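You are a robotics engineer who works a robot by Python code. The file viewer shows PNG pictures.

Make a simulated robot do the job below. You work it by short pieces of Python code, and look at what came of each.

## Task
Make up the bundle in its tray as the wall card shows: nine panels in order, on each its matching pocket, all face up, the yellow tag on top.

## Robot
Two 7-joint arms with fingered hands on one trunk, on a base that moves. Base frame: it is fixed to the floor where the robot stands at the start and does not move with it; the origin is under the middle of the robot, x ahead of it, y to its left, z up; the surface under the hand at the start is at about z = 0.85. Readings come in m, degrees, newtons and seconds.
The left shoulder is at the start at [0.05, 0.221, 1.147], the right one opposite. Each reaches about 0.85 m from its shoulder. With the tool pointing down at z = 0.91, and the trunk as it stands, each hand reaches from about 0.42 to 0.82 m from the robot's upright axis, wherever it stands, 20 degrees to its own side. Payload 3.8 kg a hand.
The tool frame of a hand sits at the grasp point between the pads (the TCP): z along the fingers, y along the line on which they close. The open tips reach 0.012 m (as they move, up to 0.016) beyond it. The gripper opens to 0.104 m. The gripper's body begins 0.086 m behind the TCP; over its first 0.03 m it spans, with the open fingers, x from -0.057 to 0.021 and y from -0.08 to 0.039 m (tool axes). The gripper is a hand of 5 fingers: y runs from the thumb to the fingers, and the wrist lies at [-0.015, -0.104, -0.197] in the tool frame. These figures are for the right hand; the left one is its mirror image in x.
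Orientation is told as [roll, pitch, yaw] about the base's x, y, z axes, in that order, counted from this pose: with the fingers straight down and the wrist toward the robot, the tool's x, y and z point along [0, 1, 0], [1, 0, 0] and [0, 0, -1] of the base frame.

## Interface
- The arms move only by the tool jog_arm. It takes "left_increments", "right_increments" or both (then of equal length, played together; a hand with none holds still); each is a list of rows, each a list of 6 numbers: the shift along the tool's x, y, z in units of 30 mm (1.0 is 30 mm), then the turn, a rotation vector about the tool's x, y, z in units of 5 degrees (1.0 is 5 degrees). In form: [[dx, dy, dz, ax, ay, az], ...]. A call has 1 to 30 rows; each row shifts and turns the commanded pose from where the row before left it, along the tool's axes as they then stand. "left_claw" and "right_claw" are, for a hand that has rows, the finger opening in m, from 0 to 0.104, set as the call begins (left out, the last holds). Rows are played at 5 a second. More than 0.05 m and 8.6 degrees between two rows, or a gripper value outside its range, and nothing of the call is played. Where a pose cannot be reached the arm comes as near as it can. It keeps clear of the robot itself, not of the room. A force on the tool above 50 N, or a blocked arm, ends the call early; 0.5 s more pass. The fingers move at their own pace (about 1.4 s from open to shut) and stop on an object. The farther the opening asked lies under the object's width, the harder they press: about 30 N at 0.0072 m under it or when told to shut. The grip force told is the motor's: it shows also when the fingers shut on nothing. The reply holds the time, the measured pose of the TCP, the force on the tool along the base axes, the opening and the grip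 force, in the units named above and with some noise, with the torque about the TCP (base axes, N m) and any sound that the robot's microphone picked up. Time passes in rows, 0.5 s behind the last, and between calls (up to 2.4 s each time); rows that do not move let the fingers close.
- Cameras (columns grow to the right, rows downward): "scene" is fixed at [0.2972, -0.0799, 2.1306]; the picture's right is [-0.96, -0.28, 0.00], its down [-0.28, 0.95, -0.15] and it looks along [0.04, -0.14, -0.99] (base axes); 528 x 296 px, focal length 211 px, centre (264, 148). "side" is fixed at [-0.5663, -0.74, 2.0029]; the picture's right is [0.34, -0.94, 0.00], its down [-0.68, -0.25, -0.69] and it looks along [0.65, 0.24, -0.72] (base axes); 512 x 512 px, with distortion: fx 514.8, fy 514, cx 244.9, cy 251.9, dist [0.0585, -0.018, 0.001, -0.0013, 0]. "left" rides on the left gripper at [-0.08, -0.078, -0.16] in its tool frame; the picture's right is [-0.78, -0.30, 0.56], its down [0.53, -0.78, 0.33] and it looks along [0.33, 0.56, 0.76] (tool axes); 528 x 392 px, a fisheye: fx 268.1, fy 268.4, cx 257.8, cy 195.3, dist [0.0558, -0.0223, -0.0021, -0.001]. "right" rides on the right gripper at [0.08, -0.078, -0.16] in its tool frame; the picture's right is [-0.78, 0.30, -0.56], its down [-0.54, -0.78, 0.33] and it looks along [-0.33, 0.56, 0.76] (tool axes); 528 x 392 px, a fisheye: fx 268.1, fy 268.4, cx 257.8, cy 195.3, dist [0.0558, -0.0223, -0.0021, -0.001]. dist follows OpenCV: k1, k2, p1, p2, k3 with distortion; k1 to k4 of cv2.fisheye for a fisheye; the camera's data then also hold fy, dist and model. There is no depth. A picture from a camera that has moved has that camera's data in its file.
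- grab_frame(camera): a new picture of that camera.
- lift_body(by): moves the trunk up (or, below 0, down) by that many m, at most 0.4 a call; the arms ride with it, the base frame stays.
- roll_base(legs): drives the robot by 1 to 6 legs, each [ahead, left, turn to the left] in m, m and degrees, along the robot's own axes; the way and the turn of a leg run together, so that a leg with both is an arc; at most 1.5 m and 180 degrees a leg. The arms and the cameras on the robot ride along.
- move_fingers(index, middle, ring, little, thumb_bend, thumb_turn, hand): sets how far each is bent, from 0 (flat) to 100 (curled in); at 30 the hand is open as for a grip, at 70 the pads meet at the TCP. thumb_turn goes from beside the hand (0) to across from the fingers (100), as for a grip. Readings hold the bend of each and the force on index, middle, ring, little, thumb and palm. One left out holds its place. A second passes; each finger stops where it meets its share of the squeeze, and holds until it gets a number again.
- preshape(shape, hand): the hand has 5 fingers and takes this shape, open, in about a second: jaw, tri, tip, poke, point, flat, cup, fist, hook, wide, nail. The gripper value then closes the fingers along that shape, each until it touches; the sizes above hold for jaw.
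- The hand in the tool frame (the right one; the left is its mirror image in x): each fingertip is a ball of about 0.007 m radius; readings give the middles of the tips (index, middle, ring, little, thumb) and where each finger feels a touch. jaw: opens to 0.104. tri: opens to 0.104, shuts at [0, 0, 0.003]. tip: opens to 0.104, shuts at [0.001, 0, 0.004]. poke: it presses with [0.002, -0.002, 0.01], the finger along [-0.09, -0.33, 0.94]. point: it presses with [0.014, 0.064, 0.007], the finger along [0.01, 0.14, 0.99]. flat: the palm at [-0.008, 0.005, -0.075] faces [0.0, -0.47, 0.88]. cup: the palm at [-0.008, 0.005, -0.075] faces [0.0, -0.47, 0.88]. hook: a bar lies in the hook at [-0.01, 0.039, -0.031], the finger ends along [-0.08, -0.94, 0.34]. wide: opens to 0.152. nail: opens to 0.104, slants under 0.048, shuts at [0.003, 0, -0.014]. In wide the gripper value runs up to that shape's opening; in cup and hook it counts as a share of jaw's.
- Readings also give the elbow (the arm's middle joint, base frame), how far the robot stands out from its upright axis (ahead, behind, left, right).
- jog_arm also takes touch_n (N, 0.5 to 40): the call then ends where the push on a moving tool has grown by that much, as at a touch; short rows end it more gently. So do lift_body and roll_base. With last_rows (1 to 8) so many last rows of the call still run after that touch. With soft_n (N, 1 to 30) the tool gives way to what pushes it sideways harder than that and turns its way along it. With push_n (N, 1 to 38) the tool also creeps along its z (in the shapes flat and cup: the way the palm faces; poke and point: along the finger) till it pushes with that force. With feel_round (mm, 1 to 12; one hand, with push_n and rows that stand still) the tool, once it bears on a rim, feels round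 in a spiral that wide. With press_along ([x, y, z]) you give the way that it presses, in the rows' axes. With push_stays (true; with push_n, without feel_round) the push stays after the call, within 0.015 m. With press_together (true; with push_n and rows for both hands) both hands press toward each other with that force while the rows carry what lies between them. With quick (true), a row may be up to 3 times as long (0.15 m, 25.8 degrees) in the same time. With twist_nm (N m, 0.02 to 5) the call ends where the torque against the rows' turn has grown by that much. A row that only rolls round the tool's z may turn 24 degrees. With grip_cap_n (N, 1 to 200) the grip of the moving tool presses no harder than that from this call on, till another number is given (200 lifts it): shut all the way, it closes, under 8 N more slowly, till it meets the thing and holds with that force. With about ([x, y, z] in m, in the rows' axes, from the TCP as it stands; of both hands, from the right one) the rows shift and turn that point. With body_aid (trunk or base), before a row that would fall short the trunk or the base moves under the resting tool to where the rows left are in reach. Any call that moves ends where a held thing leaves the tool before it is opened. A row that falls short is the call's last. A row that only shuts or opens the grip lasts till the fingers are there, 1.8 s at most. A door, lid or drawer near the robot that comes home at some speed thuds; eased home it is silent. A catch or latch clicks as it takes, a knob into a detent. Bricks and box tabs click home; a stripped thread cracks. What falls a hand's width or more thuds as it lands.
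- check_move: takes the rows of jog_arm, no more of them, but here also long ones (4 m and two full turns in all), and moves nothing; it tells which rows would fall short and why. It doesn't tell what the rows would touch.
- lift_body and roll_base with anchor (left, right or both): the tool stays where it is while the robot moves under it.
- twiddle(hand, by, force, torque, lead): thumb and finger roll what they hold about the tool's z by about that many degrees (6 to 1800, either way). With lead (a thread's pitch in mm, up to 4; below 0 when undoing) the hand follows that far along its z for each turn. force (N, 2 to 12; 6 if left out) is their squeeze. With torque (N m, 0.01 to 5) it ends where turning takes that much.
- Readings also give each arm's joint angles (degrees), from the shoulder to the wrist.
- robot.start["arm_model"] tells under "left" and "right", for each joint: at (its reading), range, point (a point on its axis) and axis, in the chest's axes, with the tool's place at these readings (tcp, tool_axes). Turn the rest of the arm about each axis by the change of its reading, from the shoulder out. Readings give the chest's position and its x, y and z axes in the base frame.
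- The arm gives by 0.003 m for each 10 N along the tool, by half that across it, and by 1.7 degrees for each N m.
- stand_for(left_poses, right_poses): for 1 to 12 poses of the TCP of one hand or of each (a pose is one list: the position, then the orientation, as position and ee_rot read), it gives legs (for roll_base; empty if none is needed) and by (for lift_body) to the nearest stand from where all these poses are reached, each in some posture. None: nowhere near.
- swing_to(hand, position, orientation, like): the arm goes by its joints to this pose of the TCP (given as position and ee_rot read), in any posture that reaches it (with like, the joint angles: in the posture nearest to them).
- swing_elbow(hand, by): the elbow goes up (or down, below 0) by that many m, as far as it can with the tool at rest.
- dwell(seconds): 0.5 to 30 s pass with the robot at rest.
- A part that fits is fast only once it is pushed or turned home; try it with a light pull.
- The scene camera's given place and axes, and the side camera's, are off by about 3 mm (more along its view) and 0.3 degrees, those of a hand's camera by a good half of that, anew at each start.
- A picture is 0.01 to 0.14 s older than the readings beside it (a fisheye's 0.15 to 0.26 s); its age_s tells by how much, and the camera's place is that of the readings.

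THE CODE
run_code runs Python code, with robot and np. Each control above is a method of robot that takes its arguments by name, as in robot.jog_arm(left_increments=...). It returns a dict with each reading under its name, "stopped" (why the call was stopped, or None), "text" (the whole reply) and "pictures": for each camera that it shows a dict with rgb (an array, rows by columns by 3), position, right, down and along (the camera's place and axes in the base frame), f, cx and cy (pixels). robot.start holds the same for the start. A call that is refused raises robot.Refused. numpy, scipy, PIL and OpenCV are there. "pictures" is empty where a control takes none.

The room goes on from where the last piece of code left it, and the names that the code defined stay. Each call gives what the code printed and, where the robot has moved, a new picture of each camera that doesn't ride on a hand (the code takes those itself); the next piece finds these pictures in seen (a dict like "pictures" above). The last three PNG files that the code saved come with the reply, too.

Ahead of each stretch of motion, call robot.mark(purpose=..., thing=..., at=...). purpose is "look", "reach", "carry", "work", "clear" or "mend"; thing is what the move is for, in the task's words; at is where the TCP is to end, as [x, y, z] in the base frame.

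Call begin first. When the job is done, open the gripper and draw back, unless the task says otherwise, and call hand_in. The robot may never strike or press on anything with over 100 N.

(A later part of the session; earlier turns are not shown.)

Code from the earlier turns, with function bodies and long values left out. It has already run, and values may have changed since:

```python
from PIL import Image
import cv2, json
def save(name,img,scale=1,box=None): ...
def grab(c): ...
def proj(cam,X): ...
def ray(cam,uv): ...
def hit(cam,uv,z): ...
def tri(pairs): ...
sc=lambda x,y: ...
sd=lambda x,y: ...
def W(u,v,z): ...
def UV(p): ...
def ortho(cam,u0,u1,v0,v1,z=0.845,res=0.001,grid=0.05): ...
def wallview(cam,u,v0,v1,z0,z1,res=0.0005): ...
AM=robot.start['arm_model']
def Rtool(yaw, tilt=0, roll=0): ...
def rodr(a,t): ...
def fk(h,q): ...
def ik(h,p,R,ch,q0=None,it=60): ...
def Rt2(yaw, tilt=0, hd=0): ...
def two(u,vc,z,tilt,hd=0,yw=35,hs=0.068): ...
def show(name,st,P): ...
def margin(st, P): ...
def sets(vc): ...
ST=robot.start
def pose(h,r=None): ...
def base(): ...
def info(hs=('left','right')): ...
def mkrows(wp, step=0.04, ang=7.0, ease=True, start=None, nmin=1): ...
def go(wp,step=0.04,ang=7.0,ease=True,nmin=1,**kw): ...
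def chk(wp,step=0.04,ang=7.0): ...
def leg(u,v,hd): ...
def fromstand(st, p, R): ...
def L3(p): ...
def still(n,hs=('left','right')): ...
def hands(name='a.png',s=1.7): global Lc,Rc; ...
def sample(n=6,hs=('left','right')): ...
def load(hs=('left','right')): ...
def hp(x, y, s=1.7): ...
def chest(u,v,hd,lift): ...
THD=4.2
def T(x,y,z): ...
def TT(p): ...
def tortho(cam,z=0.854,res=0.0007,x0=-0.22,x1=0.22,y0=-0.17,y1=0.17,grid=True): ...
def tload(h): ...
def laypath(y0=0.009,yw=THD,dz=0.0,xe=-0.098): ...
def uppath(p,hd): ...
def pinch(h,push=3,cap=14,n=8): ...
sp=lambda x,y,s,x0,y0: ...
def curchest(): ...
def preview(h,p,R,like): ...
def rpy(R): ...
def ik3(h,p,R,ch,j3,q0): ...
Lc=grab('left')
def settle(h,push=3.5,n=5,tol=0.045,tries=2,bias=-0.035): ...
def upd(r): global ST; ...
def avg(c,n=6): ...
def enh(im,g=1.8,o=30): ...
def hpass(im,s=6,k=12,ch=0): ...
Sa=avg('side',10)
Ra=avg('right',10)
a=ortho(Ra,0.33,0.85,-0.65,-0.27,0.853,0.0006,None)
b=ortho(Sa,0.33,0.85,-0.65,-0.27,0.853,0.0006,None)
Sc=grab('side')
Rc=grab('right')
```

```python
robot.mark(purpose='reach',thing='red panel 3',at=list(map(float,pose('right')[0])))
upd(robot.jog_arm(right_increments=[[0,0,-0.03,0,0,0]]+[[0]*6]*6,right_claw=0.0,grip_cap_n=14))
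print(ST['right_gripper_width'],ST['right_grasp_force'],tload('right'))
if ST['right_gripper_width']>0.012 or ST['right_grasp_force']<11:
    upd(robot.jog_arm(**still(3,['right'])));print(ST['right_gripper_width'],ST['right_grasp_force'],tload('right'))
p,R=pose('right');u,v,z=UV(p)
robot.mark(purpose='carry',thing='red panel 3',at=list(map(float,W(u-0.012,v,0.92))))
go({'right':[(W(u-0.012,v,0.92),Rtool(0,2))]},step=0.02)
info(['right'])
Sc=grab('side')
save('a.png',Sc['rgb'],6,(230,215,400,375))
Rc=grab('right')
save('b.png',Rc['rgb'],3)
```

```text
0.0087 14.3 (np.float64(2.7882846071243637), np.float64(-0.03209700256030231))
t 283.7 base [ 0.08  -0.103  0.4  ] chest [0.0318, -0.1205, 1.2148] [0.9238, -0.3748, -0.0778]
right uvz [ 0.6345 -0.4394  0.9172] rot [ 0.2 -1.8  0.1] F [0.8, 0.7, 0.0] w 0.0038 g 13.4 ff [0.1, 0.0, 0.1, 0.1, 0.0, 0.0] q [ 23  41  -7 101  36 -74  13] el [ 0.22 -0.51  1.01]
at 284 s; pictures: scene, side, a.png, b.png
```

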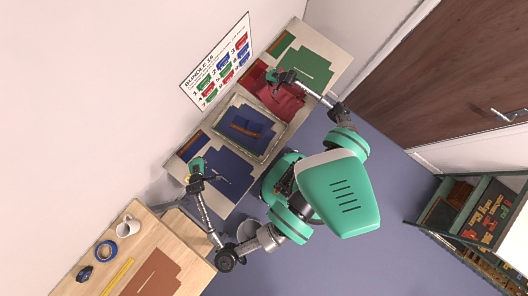

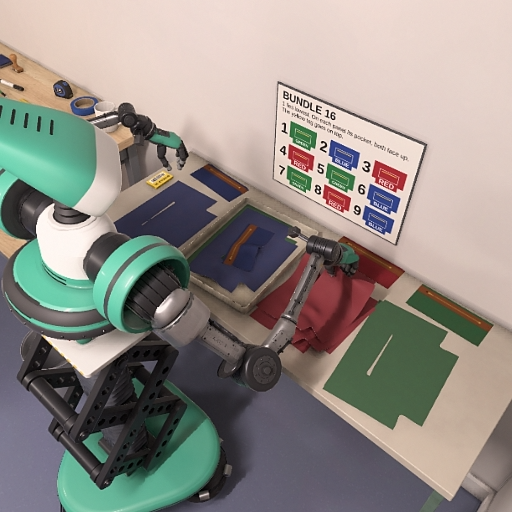

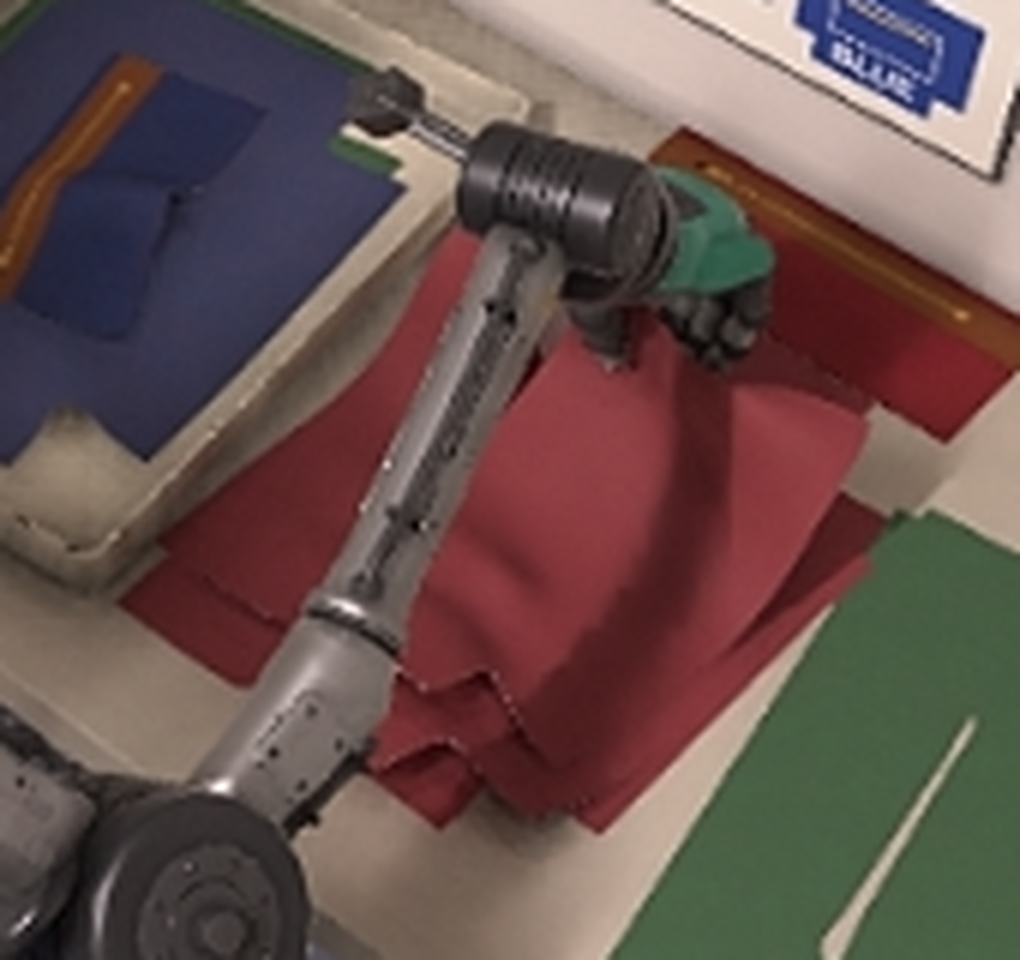

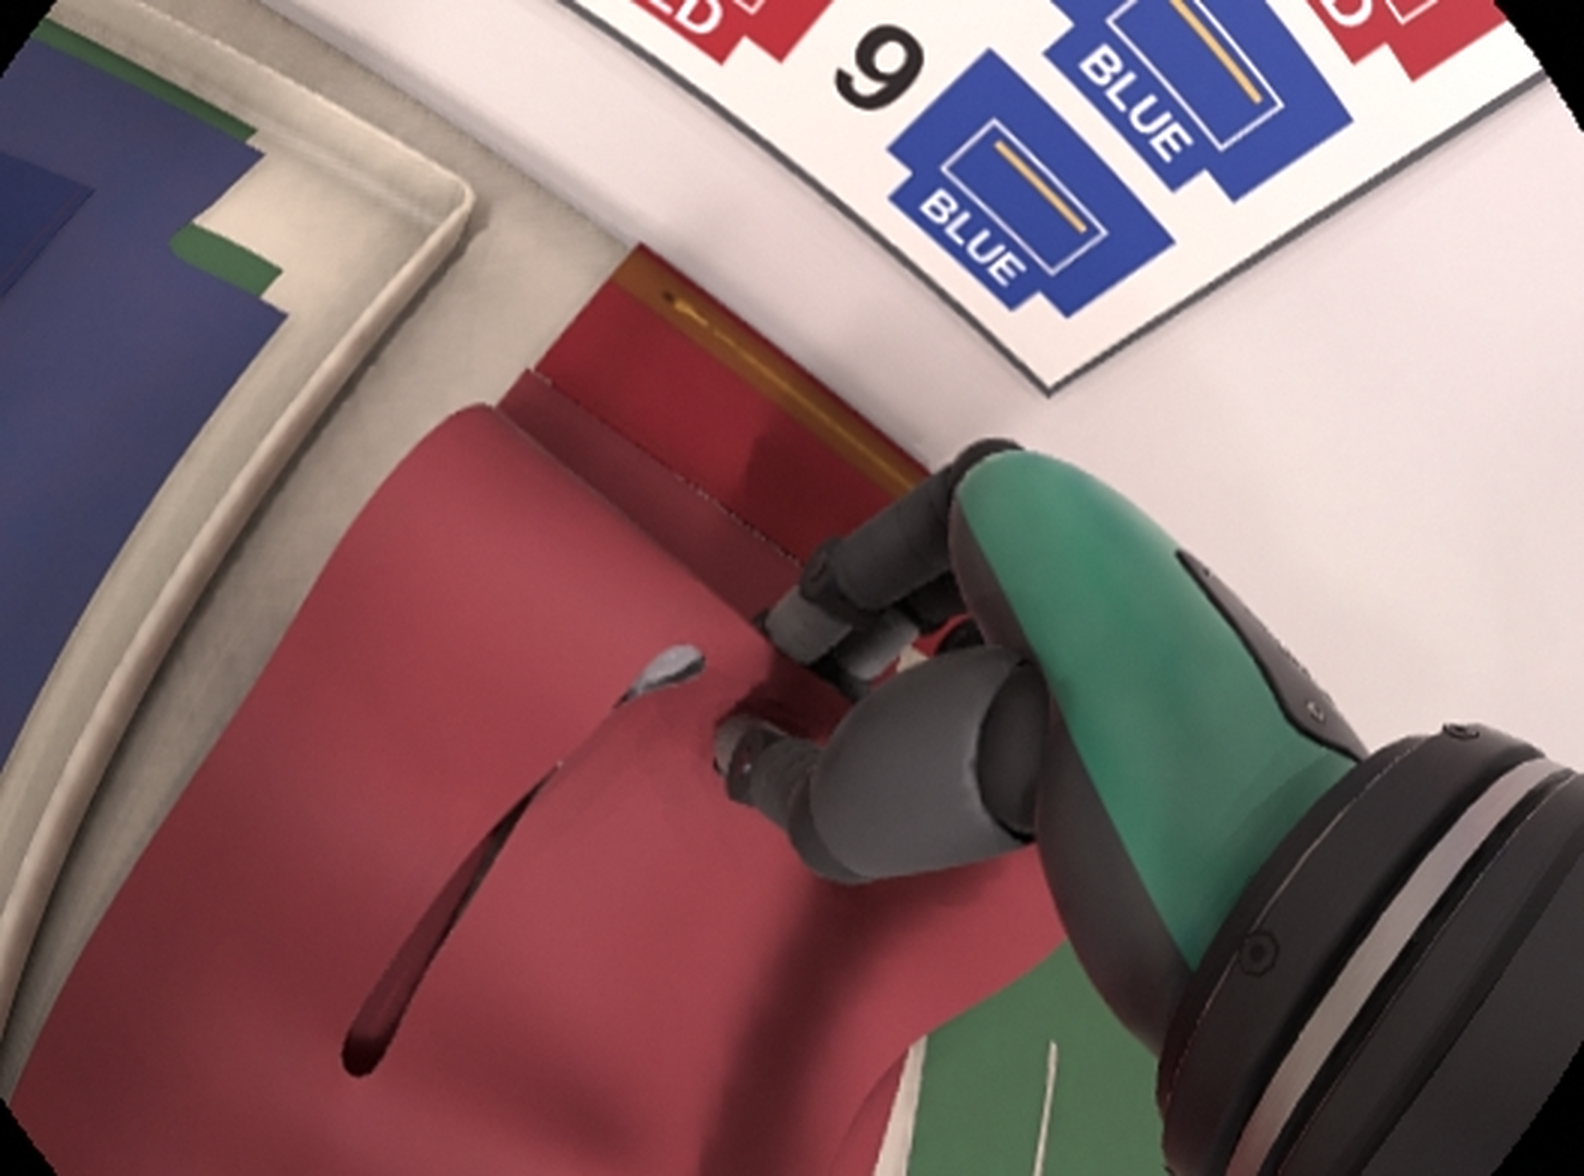

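```python
def margin(h,q):
    rg=np.array(AM[h]['range']);return np.minimum(q-rg[:,0],rg[:,1]-q).min()
def best(h,p,R,ch,j2max=80):
    out=None
    for q0 in ([20,45,0,110,40,-75,15],[45,55,-30,80,70,-70,20],[-20,40,20,130,40,-70,15],[60,30,-20,60,30,-60,0]):
        q,e,el=ik(h,p,R,ch,q0=q0)
        sc=e*1000+max(0,q[1]-j2max)*0.1+max(0,10-margin(h,q))*0.1+max(0,40-q[3])*0.1
        if out is None or sc<out[0]: out=(sc,q,e,el)
    return out
P={'touch':('right',T(-0.16,0.01,1.13),Rtool(THD,5)),'end':('right',T(0.085,0.01,0.872),Rtool(THD,0)),
 'pkL-85':('left',W(0.778,-0.447,0.863),Rtool(-85,0)),'pkL-75':('left',W(0.772,-0.447,0.863),Rtool(-75,0)),'plL':('left',T(0.02,0.0,0.875),Rtool(5,0)),'plL2':('left',T(0.07,0,0.96),Rtool(5,8))}
for st in [(0.08,-0.10,0),(0.0,-0.10,0),(0.0,-0.2,0),(0.03,-0.27,0),(0.095,-0.27,3),(0.135,-0.35,0),(0.135,-0.42,0),(0.135,-0.42,-10),(0.135,-0.5,0),(0.135,-0.33,-15),(0.135,-0.25,-25)]:
    ch=chest(*st,0.06);print(st)
    for k,(h,p,R) in P.items():
        sc,q,e,el=best(h,p,R,ch);print('   ',k,np.round(q).astype(int),round(e,3),np.round(UV(el),2))
```

```text
(0.08, -0.1, 0)
    touch [  95   40  -64  141   68 -109   87] 0.006 [ 0.36 -0.49  1.22]
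    end [ 53  21 -58  86  23 -74  48] 0.0 [ 0.34 -0.4   1.04]
    pkL-85 [ 74 -20 -82  22  93 -28 -50] 0.165 [ 0.37 -0.01  1.13]
    pkL-75 [ 74 -20 -84  23  86 -26 -35] 0.156 [ 0.37 -0.01  1.13]
    plL [ 53   9 -65  88  13 -88  68] 0.0 [0.34 0.14 1.02]
    plL2 [ 62   8 -63  87  13 -89  65] 0.0 [0.37 0.13 1.06]
(0.0, -0.1, 0)
    touch [  76   33  -51  130   50 -112   67] 0.0 [ 0.28 -0.46  1.14]
    end [ 54   3 -38  60  13 -67  29] 0.0 [ 0.27 -0.32  1.04]
    pkL-85 [ 77 -20 -92  15 125 -24 -73] 0.216 [ 0.29 -0.01  1.13]
    pkL-75 [ 76 -20 -86  15 114 -22 -61] 0.207 [ 0.29 -0.01  1.13]
    plL [ 60   2 -63  67  17 -77  61] 0.0 [0.28 0.1  1.06]
    plL2 [ 69   0 -62  64  16 -77  59] 0.0 [0.3  0.1  1.09]
(0.0, -0.2, 0)
    touch [  90   19  -67  118   52 -109   79] 0.0 [ 0.32 -0.49  1.2 ]
    end [ 68  -7 -61  40  25 -60  43] 0.0 [ 0.3  -0.36  1.1 ]
    pkL-85 [ 75 -20 -63  15  84 -32 -65] 0.167 [ 0.29 -0.1   1.13]
    pkL-75 [ 76 -20 -74  15  90 -28 -53] 0.154 [ 0.29 -0.11  1.13]
    plL [ 43   7 -38  81   4 -80  42] 0.0 [0.24 0.04 1.  ]
    plL2 [ 64  16 -57  79  19 -77  54] 0.0 [0.29 0.08 1.08]
(0.03, -0.27, 0)
    touch [  98    7  -74  111   56 -108   89] 0.0 [ 0.36 -0.5   1.24]
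    end [ 69 -17 -63  33  22 -60  49] 0.0 [ 0.32 -0.38  1.11]
    pkL-85 [ 73 -18 -40  15  64 -43 -70] 0.122 [ 0.33 -0.16  1.13]
    pkL-75 [ 73 -19 -41  15  61 -40 -59] 0.108 [ 0.32 -0.16  1.13]
    plL [ 49  31 -54  95  23 -78  54] 0.0 [0.26 0.08 1.03]
    plL2 [ 46  18 -35  93  10 -82  39] 0.0 [0.27 0.03 1.01]
(0.095, -0.27, 3)
    touch [ 108    8  -79  120   68 -109  105] 0.0 [ 0.43 -0.49  1.28]
    end [ 49  -8 -49  67   1 -78  48] 0.0 [ 0.35 -0.41  1.02]
    pkL-85 [ 75 -20 -65  15  88 -45 -67] 0.087 [ 0.38 -0.16  1.13]
    pkL-75 [ 77 -20 -81  15 100 -40 -56] 0.072 [ 0.38 -0.16  1.14]
    plL [ 29  20 -37 108   7 -87  42] 0.0 [0.25 0.04 0.96]
    plL2 [ 38  18 -35 107   7 -88  39] 0.0 [0.29 0.04 0.99]
(0.135, -0.35, 0)
    touch [ 112  -12  -80  105   69 -108  108] 0.0 [ 0.43 -0.48  1.3 ]
    end [ 61 -19 -69  53  14 -75  64] 0.0 [ 0.4  -0.45  1.07]
    pkL-85 [ 75 -13 -48  15  76 -60 -72] 0.031 [ 0.44 -0.22  1.13]
    pkL-75 [ 74 -14 -50  15  74 -57 -61] 0.016 [ 0.44 -0.22  1.13]
    plL [ 31  54 -45 122  25 -77  59] 0.0 [0.27 0.09 1.05]
    plL2 [ 41  52 -43 122  27 -80  56] 0.0 [0.3  0.09 1.07]
(0.135, -0.42, 0)
    touch [125 -20 -85  90  78 -95 109] 0.023 [ 0.35 -0.51  1.41]
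    end [ 77 -20 -93  45  37 -66  80] 0.056 [ 0.4  -0.51  1.09]
    pkL-85 [ 74  -8 -37  15  68 -67 -77] 0.017 [ 0.45 -0.26  1.13]
    pkL-75 [ 74  -9 -37  15  66 -64 -68] 0.002 [ 0.45 -0.26  1.13]
    plL [  7  39 -10 122  22 -78  32] 0.0 [ 0.21 -0.02  0.98]
    plL2 [ 19  40 -10 121  24 -82  31] 0.0 [ 0.25 -0.02  1.  ]
(0.135, -0.42, -10)
    touch [128 -20 -82  92  77 -87 110] 0.063 [ 0.31 -0.55  1.42]
    end [ 62 -20 -74  53  12 -69  70] 0.146 [ 0.4  -0.56  1.12]
    pkL-85 [ 66   8 -38  34  70 -73 -68] 0.0 [ 0.48 -0.23  1.09]
    pkL-75 [ 58  12 -34  50  62 -70 -52] 0.0 [ 0.46 -0.21  1.06]
    plL [-12  39   9 129  23 -78  32] 0.0 [ 0.21 -0.02  0.99]
    plL2 [ -1  46   9 129  27 -80  35] 0.0 [0.26 0.   1.01]
(0.135, -0.5, 0)
    touch [ 147  -20 -101   83  100  -67  114] 0.108 [ 0.39 -0.59  1.36]
    end [ 64 -20 -72  50  11 -64  75] 0.144 [ 0.42 -0.59  1.13]
    pkL-85 [ 74  -1 -35  15  70 -73 -83] 0.009 [ 0.45 -0.3   1.13]
    pkL-75 [ 67   5 -39  33  70 -71 -66] 0.0 [ 0.44 -0.27  1.09]
    plL [  0  45   2 117  33 -72  23] 0.0 [ 0.18 -0.07  1.  ]
    plL2 [ 12  49   0 116  36 -73  25] 0.0 [ 0.22 -0.06  1.02]
(0.135, -0.33, -15)
    touch [ 108  -20  -76  104   63 -106   99] 0.0 [ 0.39 -0.5   1.28]
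    end [ 59 -20 -73  58  14 -69  61] 0.075 [ 0.38 -0.49  1.12]
    pkL-85 [ 69   3 -39  27  68 -67 -64] 0.0 [ 0.49 -0.2   1.11]
    pkL-75 [ 61   8 -39  45  62 -65 -45] 0.0 [ 0.48 -0.17  1.07]
    plL [ -7  45  -5 133  15 -83  50] 0.0 [0.27 0.07 1.  ]
    plL2 [ 23  77 -29 133  31 -76  74] 0.0 [0.35 0.13 1.14]
(0.135, -0.25, -25)
    touch [ 101  -13  -73  116   60 -106   91] 0.0 [ 0.36 -0.5   1.25]
    end [ 58 -20 -74  61  17 -68  53] 0.065 [ 0.35 -0.45  1.11]
    pkL-85 [ 68  10 -46  33  74 -62 -54] 0.0 [ 0.52 -0.15  1.1 ]
    pkL-75 [ 63  15 -48  48  67 -59 -35] 0.0 [ 0.52 -0.12  1.08]
    plL [-10  31  -4 137   2 -92  50] 0.0 [0.29 0.08 0.96]
    plL2 [ 23  76 -31 138  28 -87  84] 0.0 [0.42 0.17 1.14]
at 284 s; pictures: none, as the robot has not moved
```

```python
wp={'right':[(W(0.595,-0.44,1.0),Rtool(0,6)),(W(0.555,-0.435,1.09),Rtool(0,11)),(W(0.545,-0.41,1.165),Rtool(1,14)),(W(0.545,-0.30,1.17),Rtool(3,14)),(T(-0.04,0.012,1.165),Rtool(THD,14))]}
r=chk(wp,0.035)
if 'every row is in reach' in r['text']:
    robot.mark(purpose='carry',thing='red panel 3',at=list(map(float,T(-0.15,0.012,1.165))))
    go(wp,step=0.035)
    upd(robot.roll_base(legs=[leg(-0.025,-0.103,0.4)]))
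    info()
    Sc=grab('side');save('b.png',Sc['rgb'],4,(130,130,370,360))
    hands('a.png')
```

```text
every row is in reach
right fingertips at the last pose, as now bent (base frame): [[0.455, -0.338, 1.164], [0.45, -0.354, 1.165], [0.439, -0.368, 1.167], [0.433, -0.382, 1.179], [0.44, -0.338, 1.164]]
t 290.2 base [-0.025 -0.103 -0.1  ] chest [-0.0663, -0.0807, 1.2158] [0.9239, -0.3746, -0.0773]
left uvz [0.4963 0.1708 0.9973] rot [ -0.5  -2.9 -35. ] F [0.8, 0.9, -0.5] w 0.0158 g 0.0 ff [0.0, 0.0, 0.0, 0.0, 0.0, 0.0] q [ 57  70 -50 105  84 -57  -5] el [0.12 0.39 1.15]
right uvz [ 0.4361 -0.1467  1.1659] rot [ -0.3 -14.1   4.1] F [0.3, 0.1, 0.3] w 0.0037 g 13.9 ff [0.0, 0.0, 0.1, 0.0, 0.0, 0.0] q [  80   32  -54  126   42 -107   64] el [ 0.27 -0.45  1.17]
at 291 s; pictures: scene, side, b.png, a.png
```

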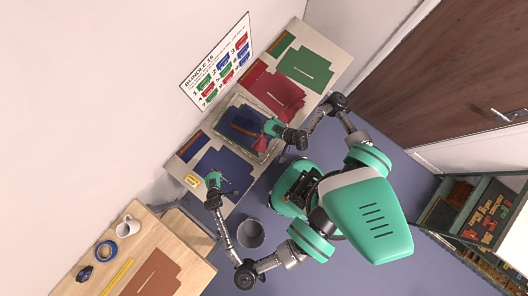

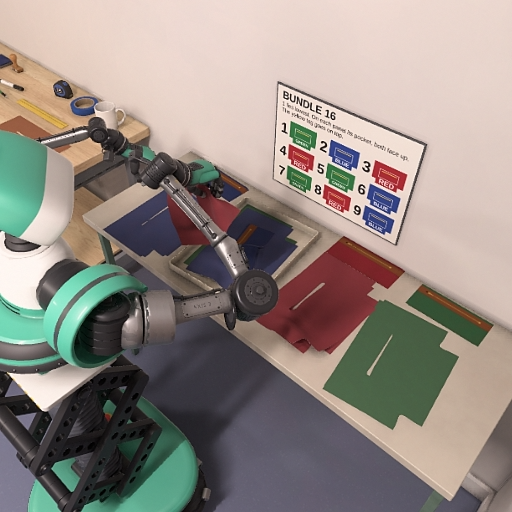

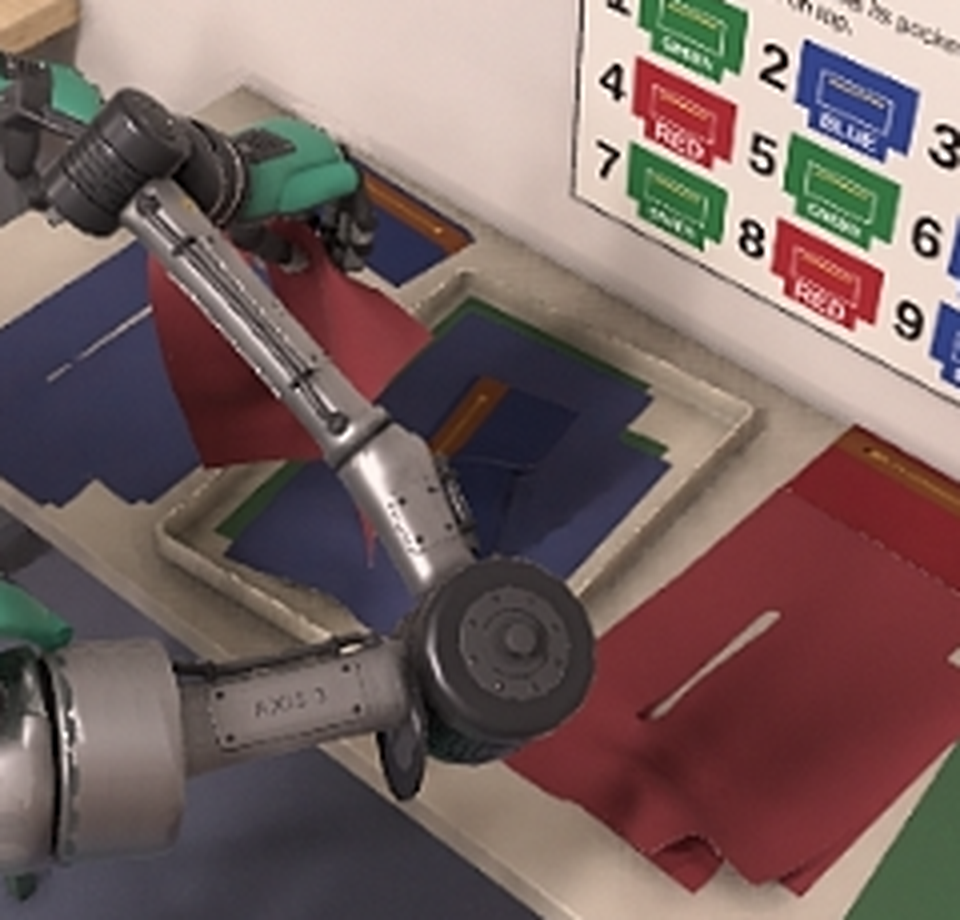

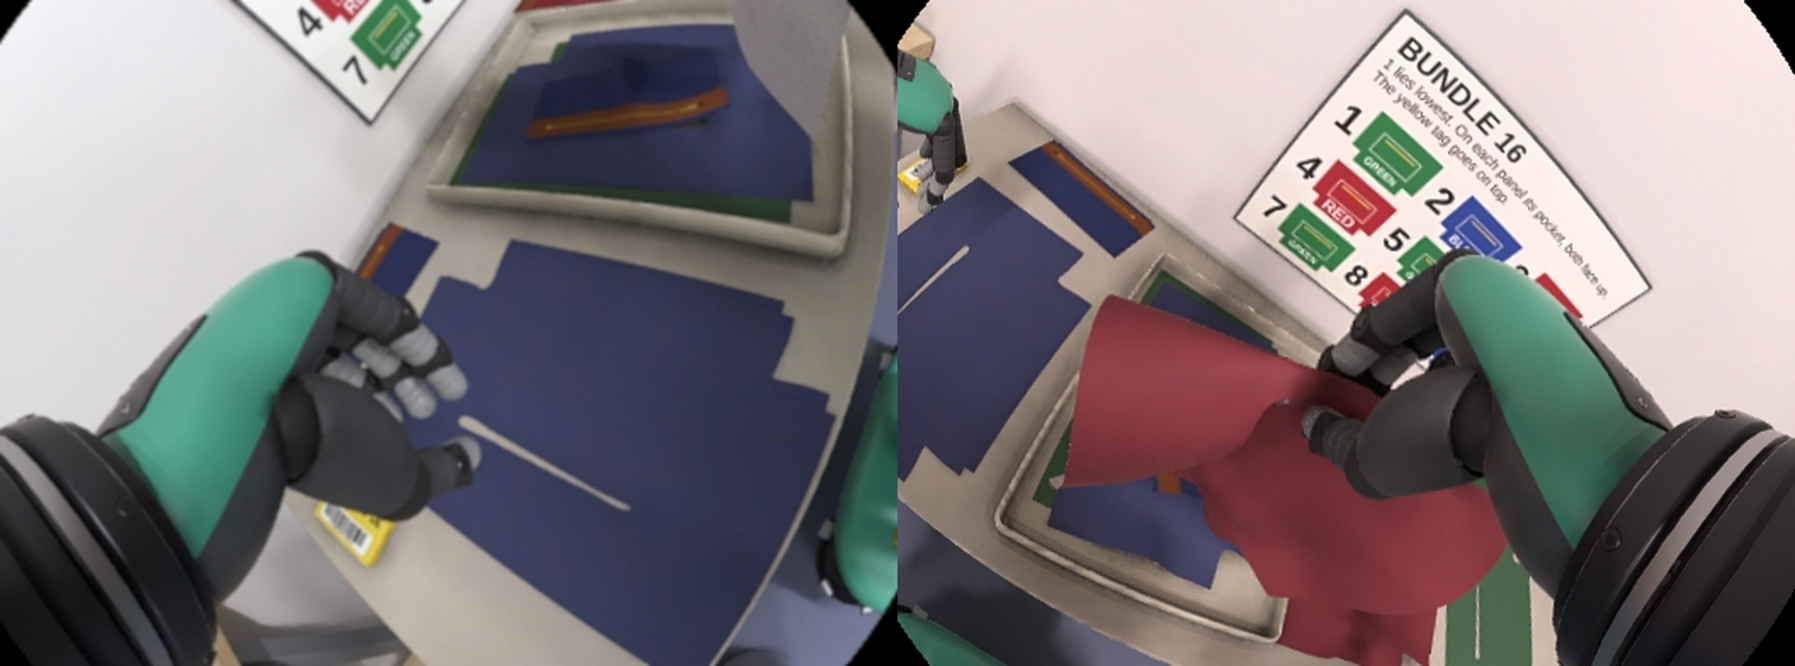

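```python
X,e=tri([hp(815,137),hp(1050,483),sp(203,466,4,130,130)]);print(np.round(TT(X),3),e)
X2,e=tri([hp(1262,595),sp(371,565,4,130,130)]);print(np.round(TT(X2),3),e)
print(np.round(TT(pose('right')[0]),3))
Tc=avg('scene',6)
save('c.png',Tc['rgb'],8,(210,90,320,180))
save('b.png',Rc['rgb'],4,(40,150,400,392))
save('a.png',Lc['rgb'],4,(240,0,528,200))
```

```text
[-0.165  0.11   0.94 ] [array([-5.7, -2.9]), array([-4.7,  5.1]), array([ 0.8, -0.5])]
[-0.18  -0.067  0.972] [array([-3.6,  4. ]), array([ 2.1, -1.7])]
[-0.143  0.021  1.166]
at 293 s; pictures: c.png, b.png, a.png
```

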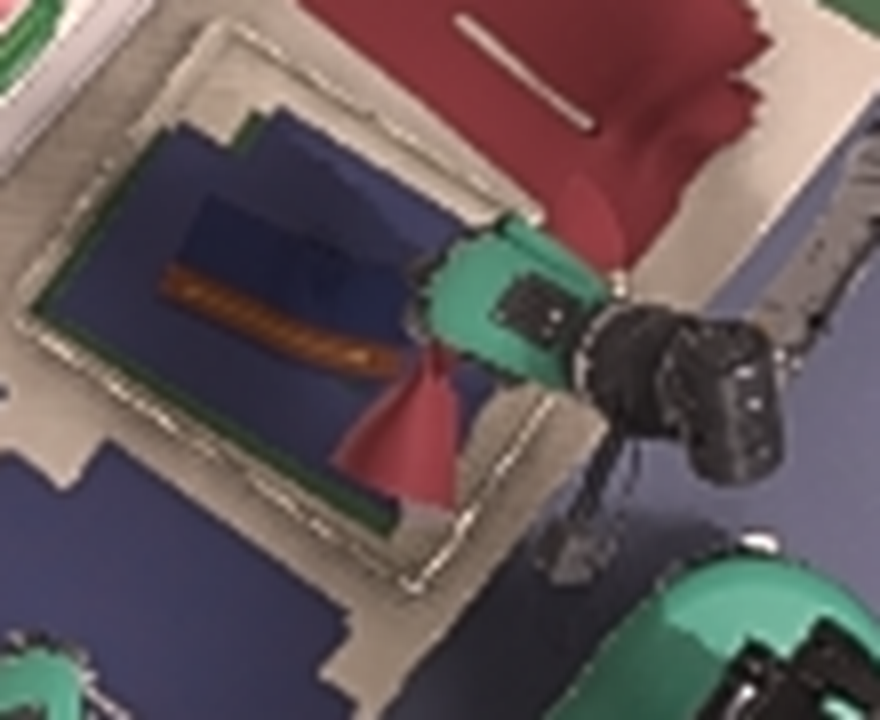

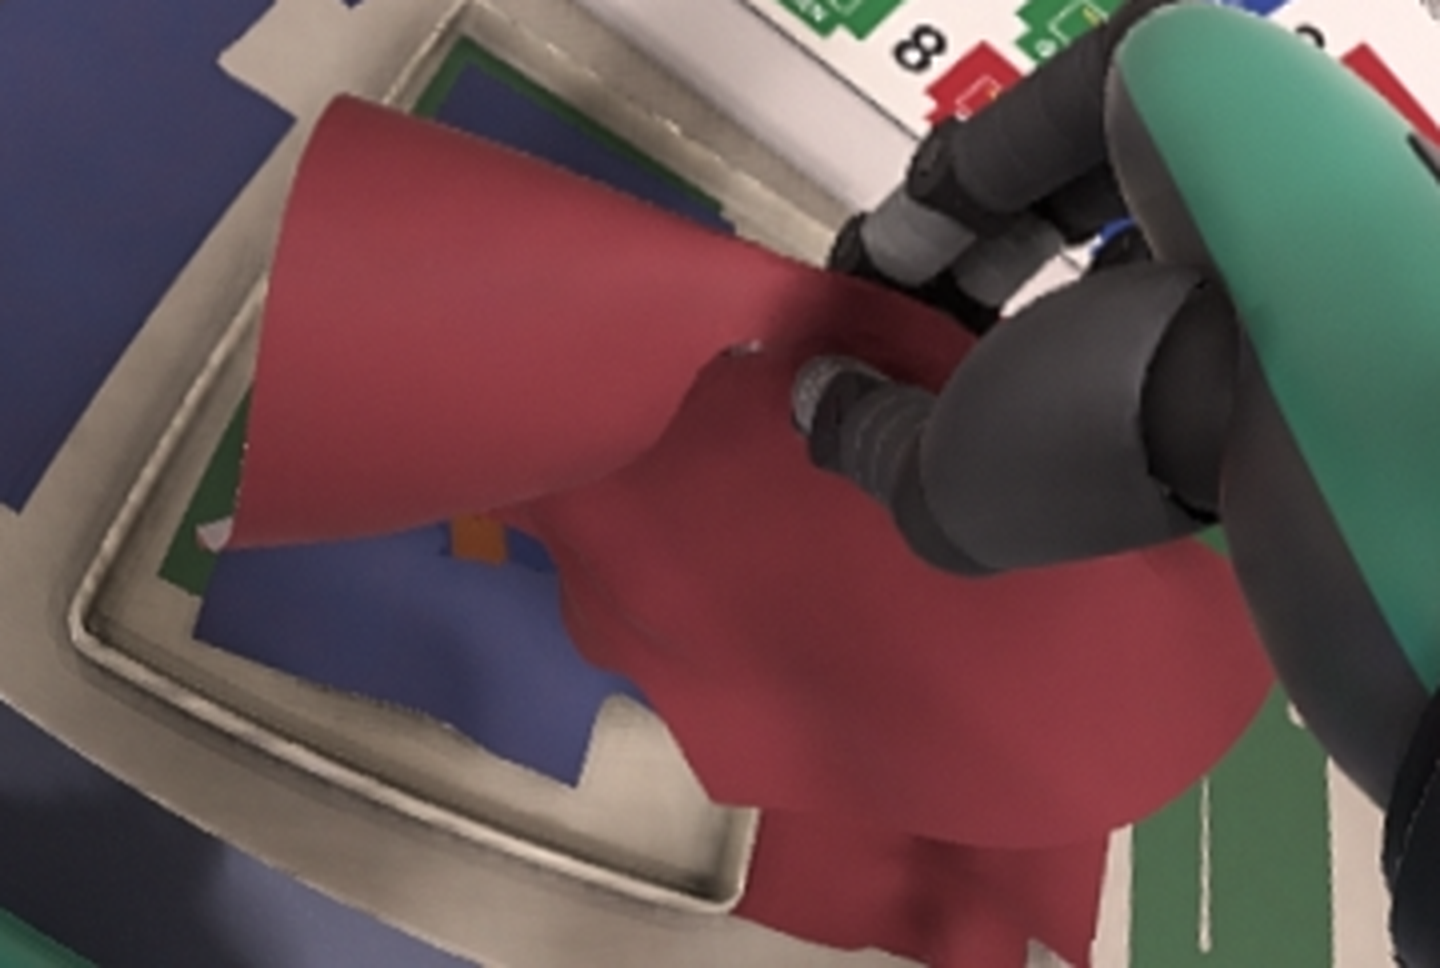

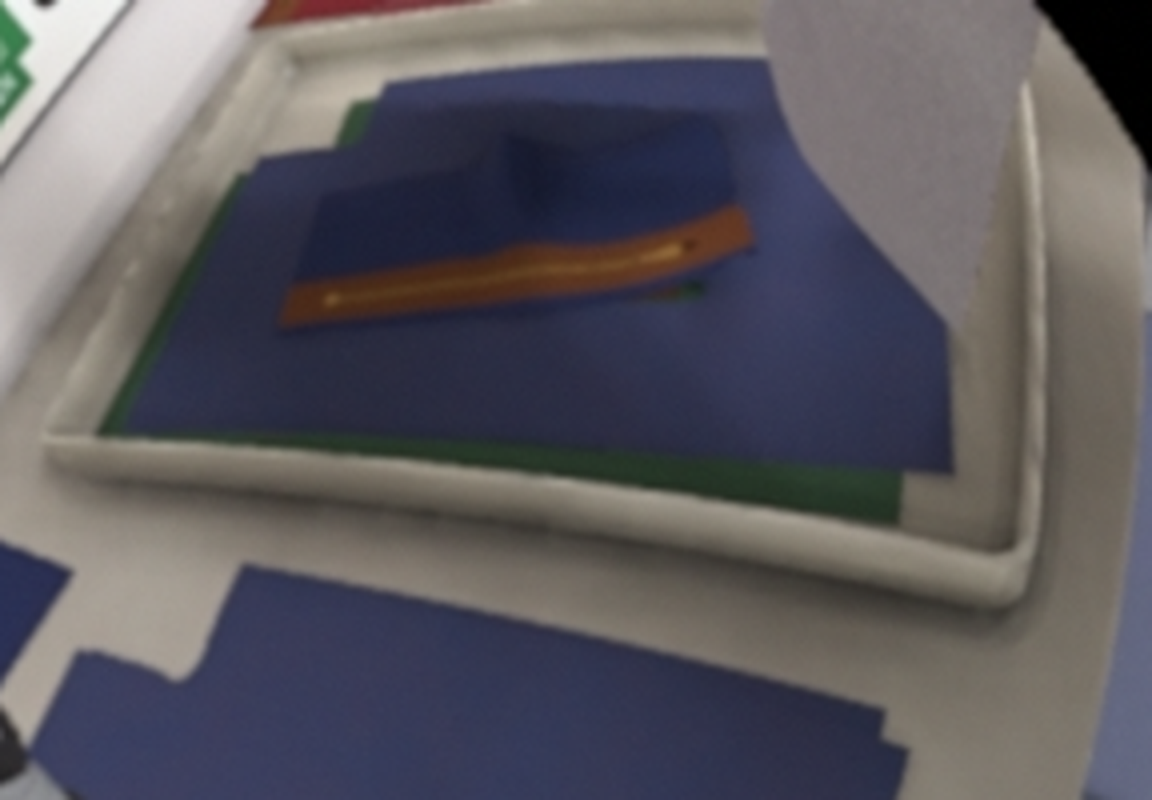

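```python
Lc=avg('left',3);Rc=avg('right',3);Sc=avg('side',4)
def mark(cam,pts,col=(0,255,255),s=1,box=None):
    im=Image.fromarray(np.clip(cam['rgb'],0,255).astype(np.uint8))
    if box: im=im.crop(box)
    else: box=(0,0)
    im=np.array(im.resize((int(im.width*s),int(im.height*s)),Image.LANCZOS))
    for X in pts:
        x,y=proj(cam,np.array(X));cv2.drawMarker(im,(int((x+.5-box[0])*s),int((y+.5-box[1])*s)),col,0,14,1)
    return im
cs=[T(x,y,0.872) for x in(-.192,.192) for y in (-.142,.142)]
save('a.png',mark(Lc,cs,s=4,box=(240,0,528,200)))
save('b.png',mark(Rc,cs,s=4,box=(40,130,400,392)))
save('c.png',mark(Sc,cs,s=6,box=(150,150,330,320)))
```

```text
at 293 s; pictures: a.png, b.png, c.png
```

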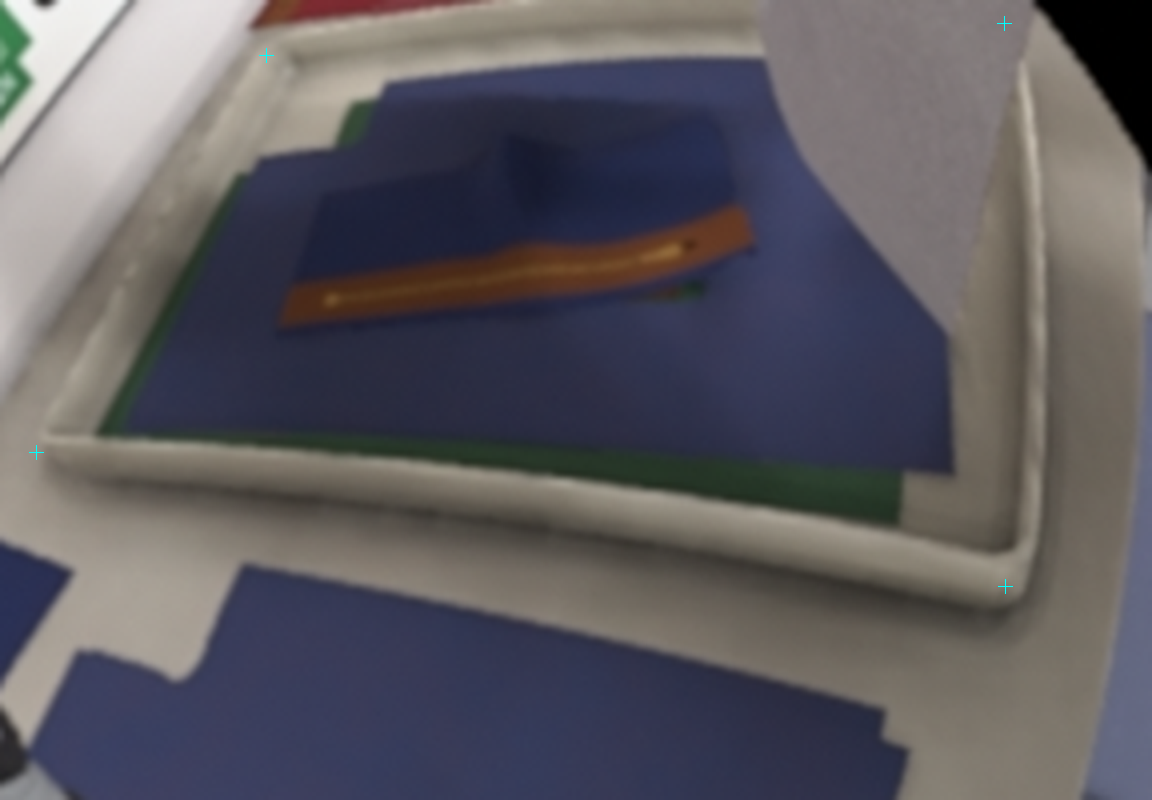

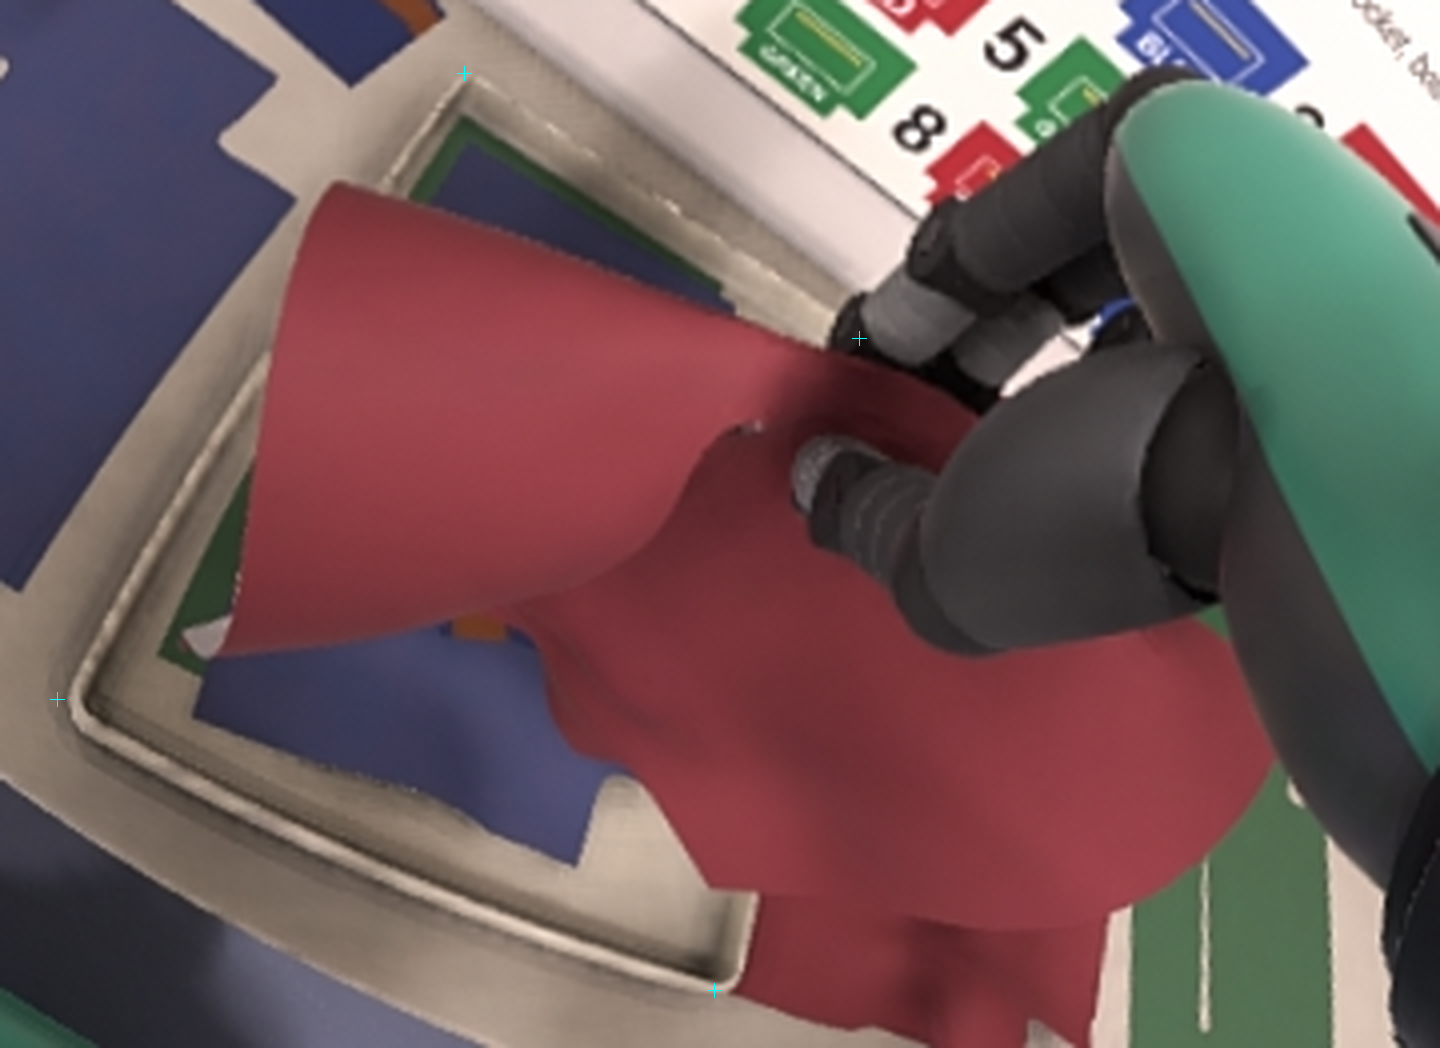

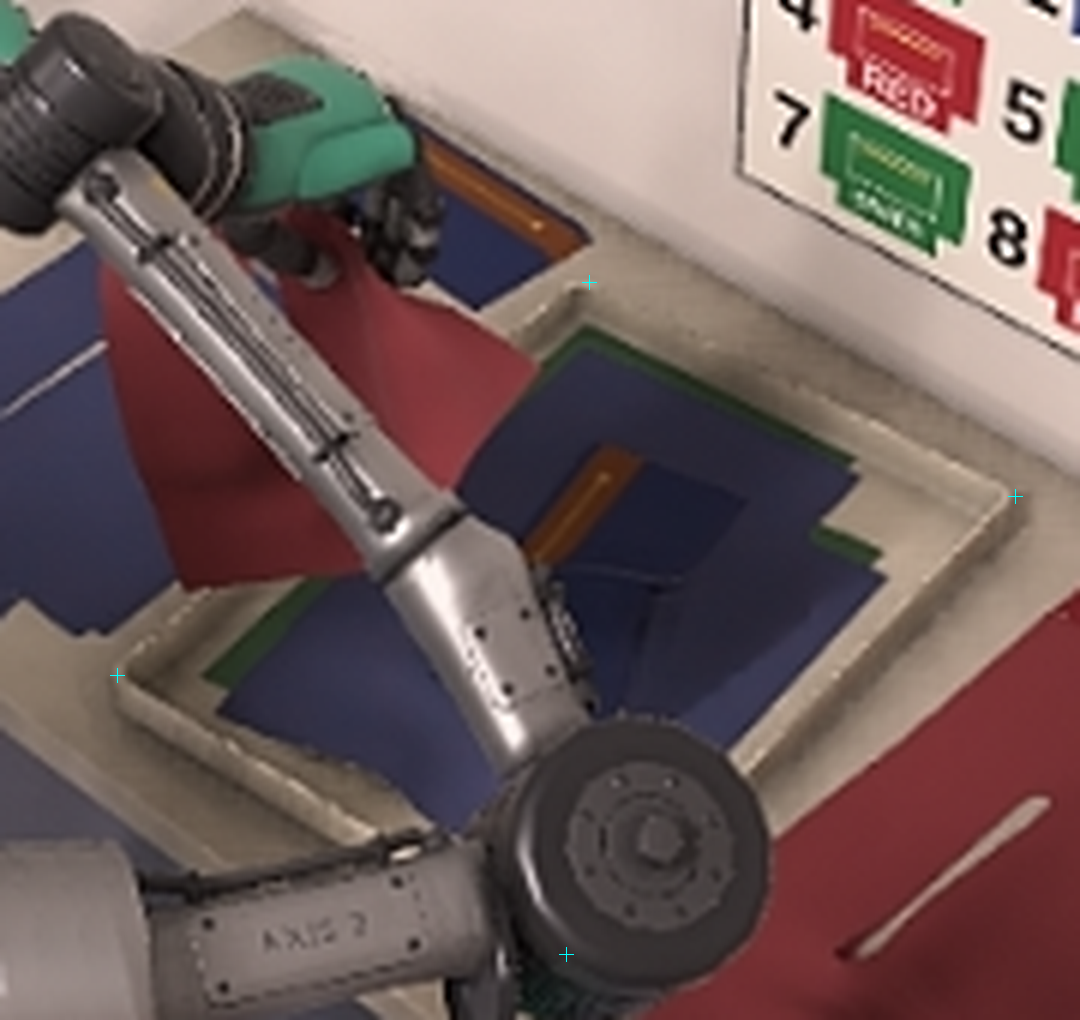

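```python
rp=lambda x,y:(40+(x+.5)/4-.5,130+(y+.5)/4-.5)
for nm,(x,y) in {'L':(185,635),'mid':(515,608),'m2':(545,660),'R':(575,750),'notch':(635,775),'tab':(710,885)}.items():
    print(nm,[tuple(np.round(TT(hit(Rc,rp(x,y),z)),3)) for z in (0.91,0.94,0.97)])
X,e=tri([(Lc,(240+950/4,338/4)),(Rc,rp(185,635)),sp(183,588,6,150,150)]);print(np.round(TT(X),3),e)
```

```text
L [(np.float64(-0.155), np.float64(0.11), np.float64(0.91)), (np.float64(-0.163), np.float64(0.109), np.float64(0.94)), (np.float64(-0.171), np.float64(0.109), np.float64(0.97))]
mid [(np.float64(-0.084), np.float64(0.004), np.float64(0.91)), (np.float64(-0.097), np.float64(0.011), np.float64(0.94)), (np.float64(-0.11), np.float64(0.019), np.float64(0.97))]
m2 [(np.float64(-0.098), np.float64(-0.015), np.float64(0.91)), (np.float64(-0.11), np.float64(-0.006), np.float64(0.94)), (np.float64(-0.122), np.float64(0.003), np.float64(0.97))]
R [(np.float64(-0.127), np.float64(-0.038), np.float64(0.91)), (np.float64(-0.137), np.float64(-0.027), np.float64(0.94)), (np.float64(-0.147), np.float64(-0.017), np.float64(0.97))]
notch [(np.float64(-0.126), np.float64(-0.065), np.float64(0.91)), (np.float64(-0.136), np.float64(-0.052), np.float64(0.94)), (np.float64(-0.146), np.float64(-0.039), np.float64(0.97))]
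tab [(np.float64(-0.157), np.float64(-0.108), np.float64(0.91)), (np.float64(-0.165), np.float64(-0.092), np.float64(0.94)), (np.float64(-0.173), np.float64(-0.076), np.float64(0.97))]
[-0.166  0.111  0.933] [array([-2.7, -1.6]), array([-2.9,  2.5]), array([ 0.6, -0.3])]
at 293 s; pictures: none, as the robot has not moved
```

```python
wp={'right':[(T(-0.18,0.008,1.135),Rtool(7,9)),(T(-0.178,0.008,1.10),Rtool(7,7)),(T(-0.125,0.008,1.06),Rtool(7,4)),(T(-0.05,0.008,1.005),Rtool(7,1))]}
r=chk(wp,0.022)
if 'every row is in reach' in r['text']:
    robot.mark(purpose='carry',thing='red panel 3',at=list(map(float,T(0.057,0.008,0.874))))
    go(wp,step=0.022)
    info(['right'])
    Sc=grab('side');save('b.png',Sc['rgb'],5,(150,150,340,330))
    hands('a.png')
```

```text
every row is in reach
right fingertips at the last pose, as now bent (base frame): [[0.442, -0.338, 1.001], [0.437, -0.354, 1.002], [0.428, -0.369, 1.005], [0.425, -0.384, 1.017], [0.427, -0.339, 1.004]]
t 295.8 base [-0.025 -0.103 -0.1  ] chest [-0.0658, -0.0804, 1.2173] [0.9241, -0.3747, -0.0755]
right uvz [ 0.5298 -0.1523  1.0048] rot [-0.1 -0.9  7.3] F [-0.6, -0.4, 0.0] w 0.0037 g 13.5 ff [0.0, 0.1, 0.0, 0.0, 0.0, 0.1] q [ 72  32 -66 102  42 -83  54] el [ 0.26 -0.45  1.12]
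at 296 s; pictures: scene, side, b.png, a.png
```

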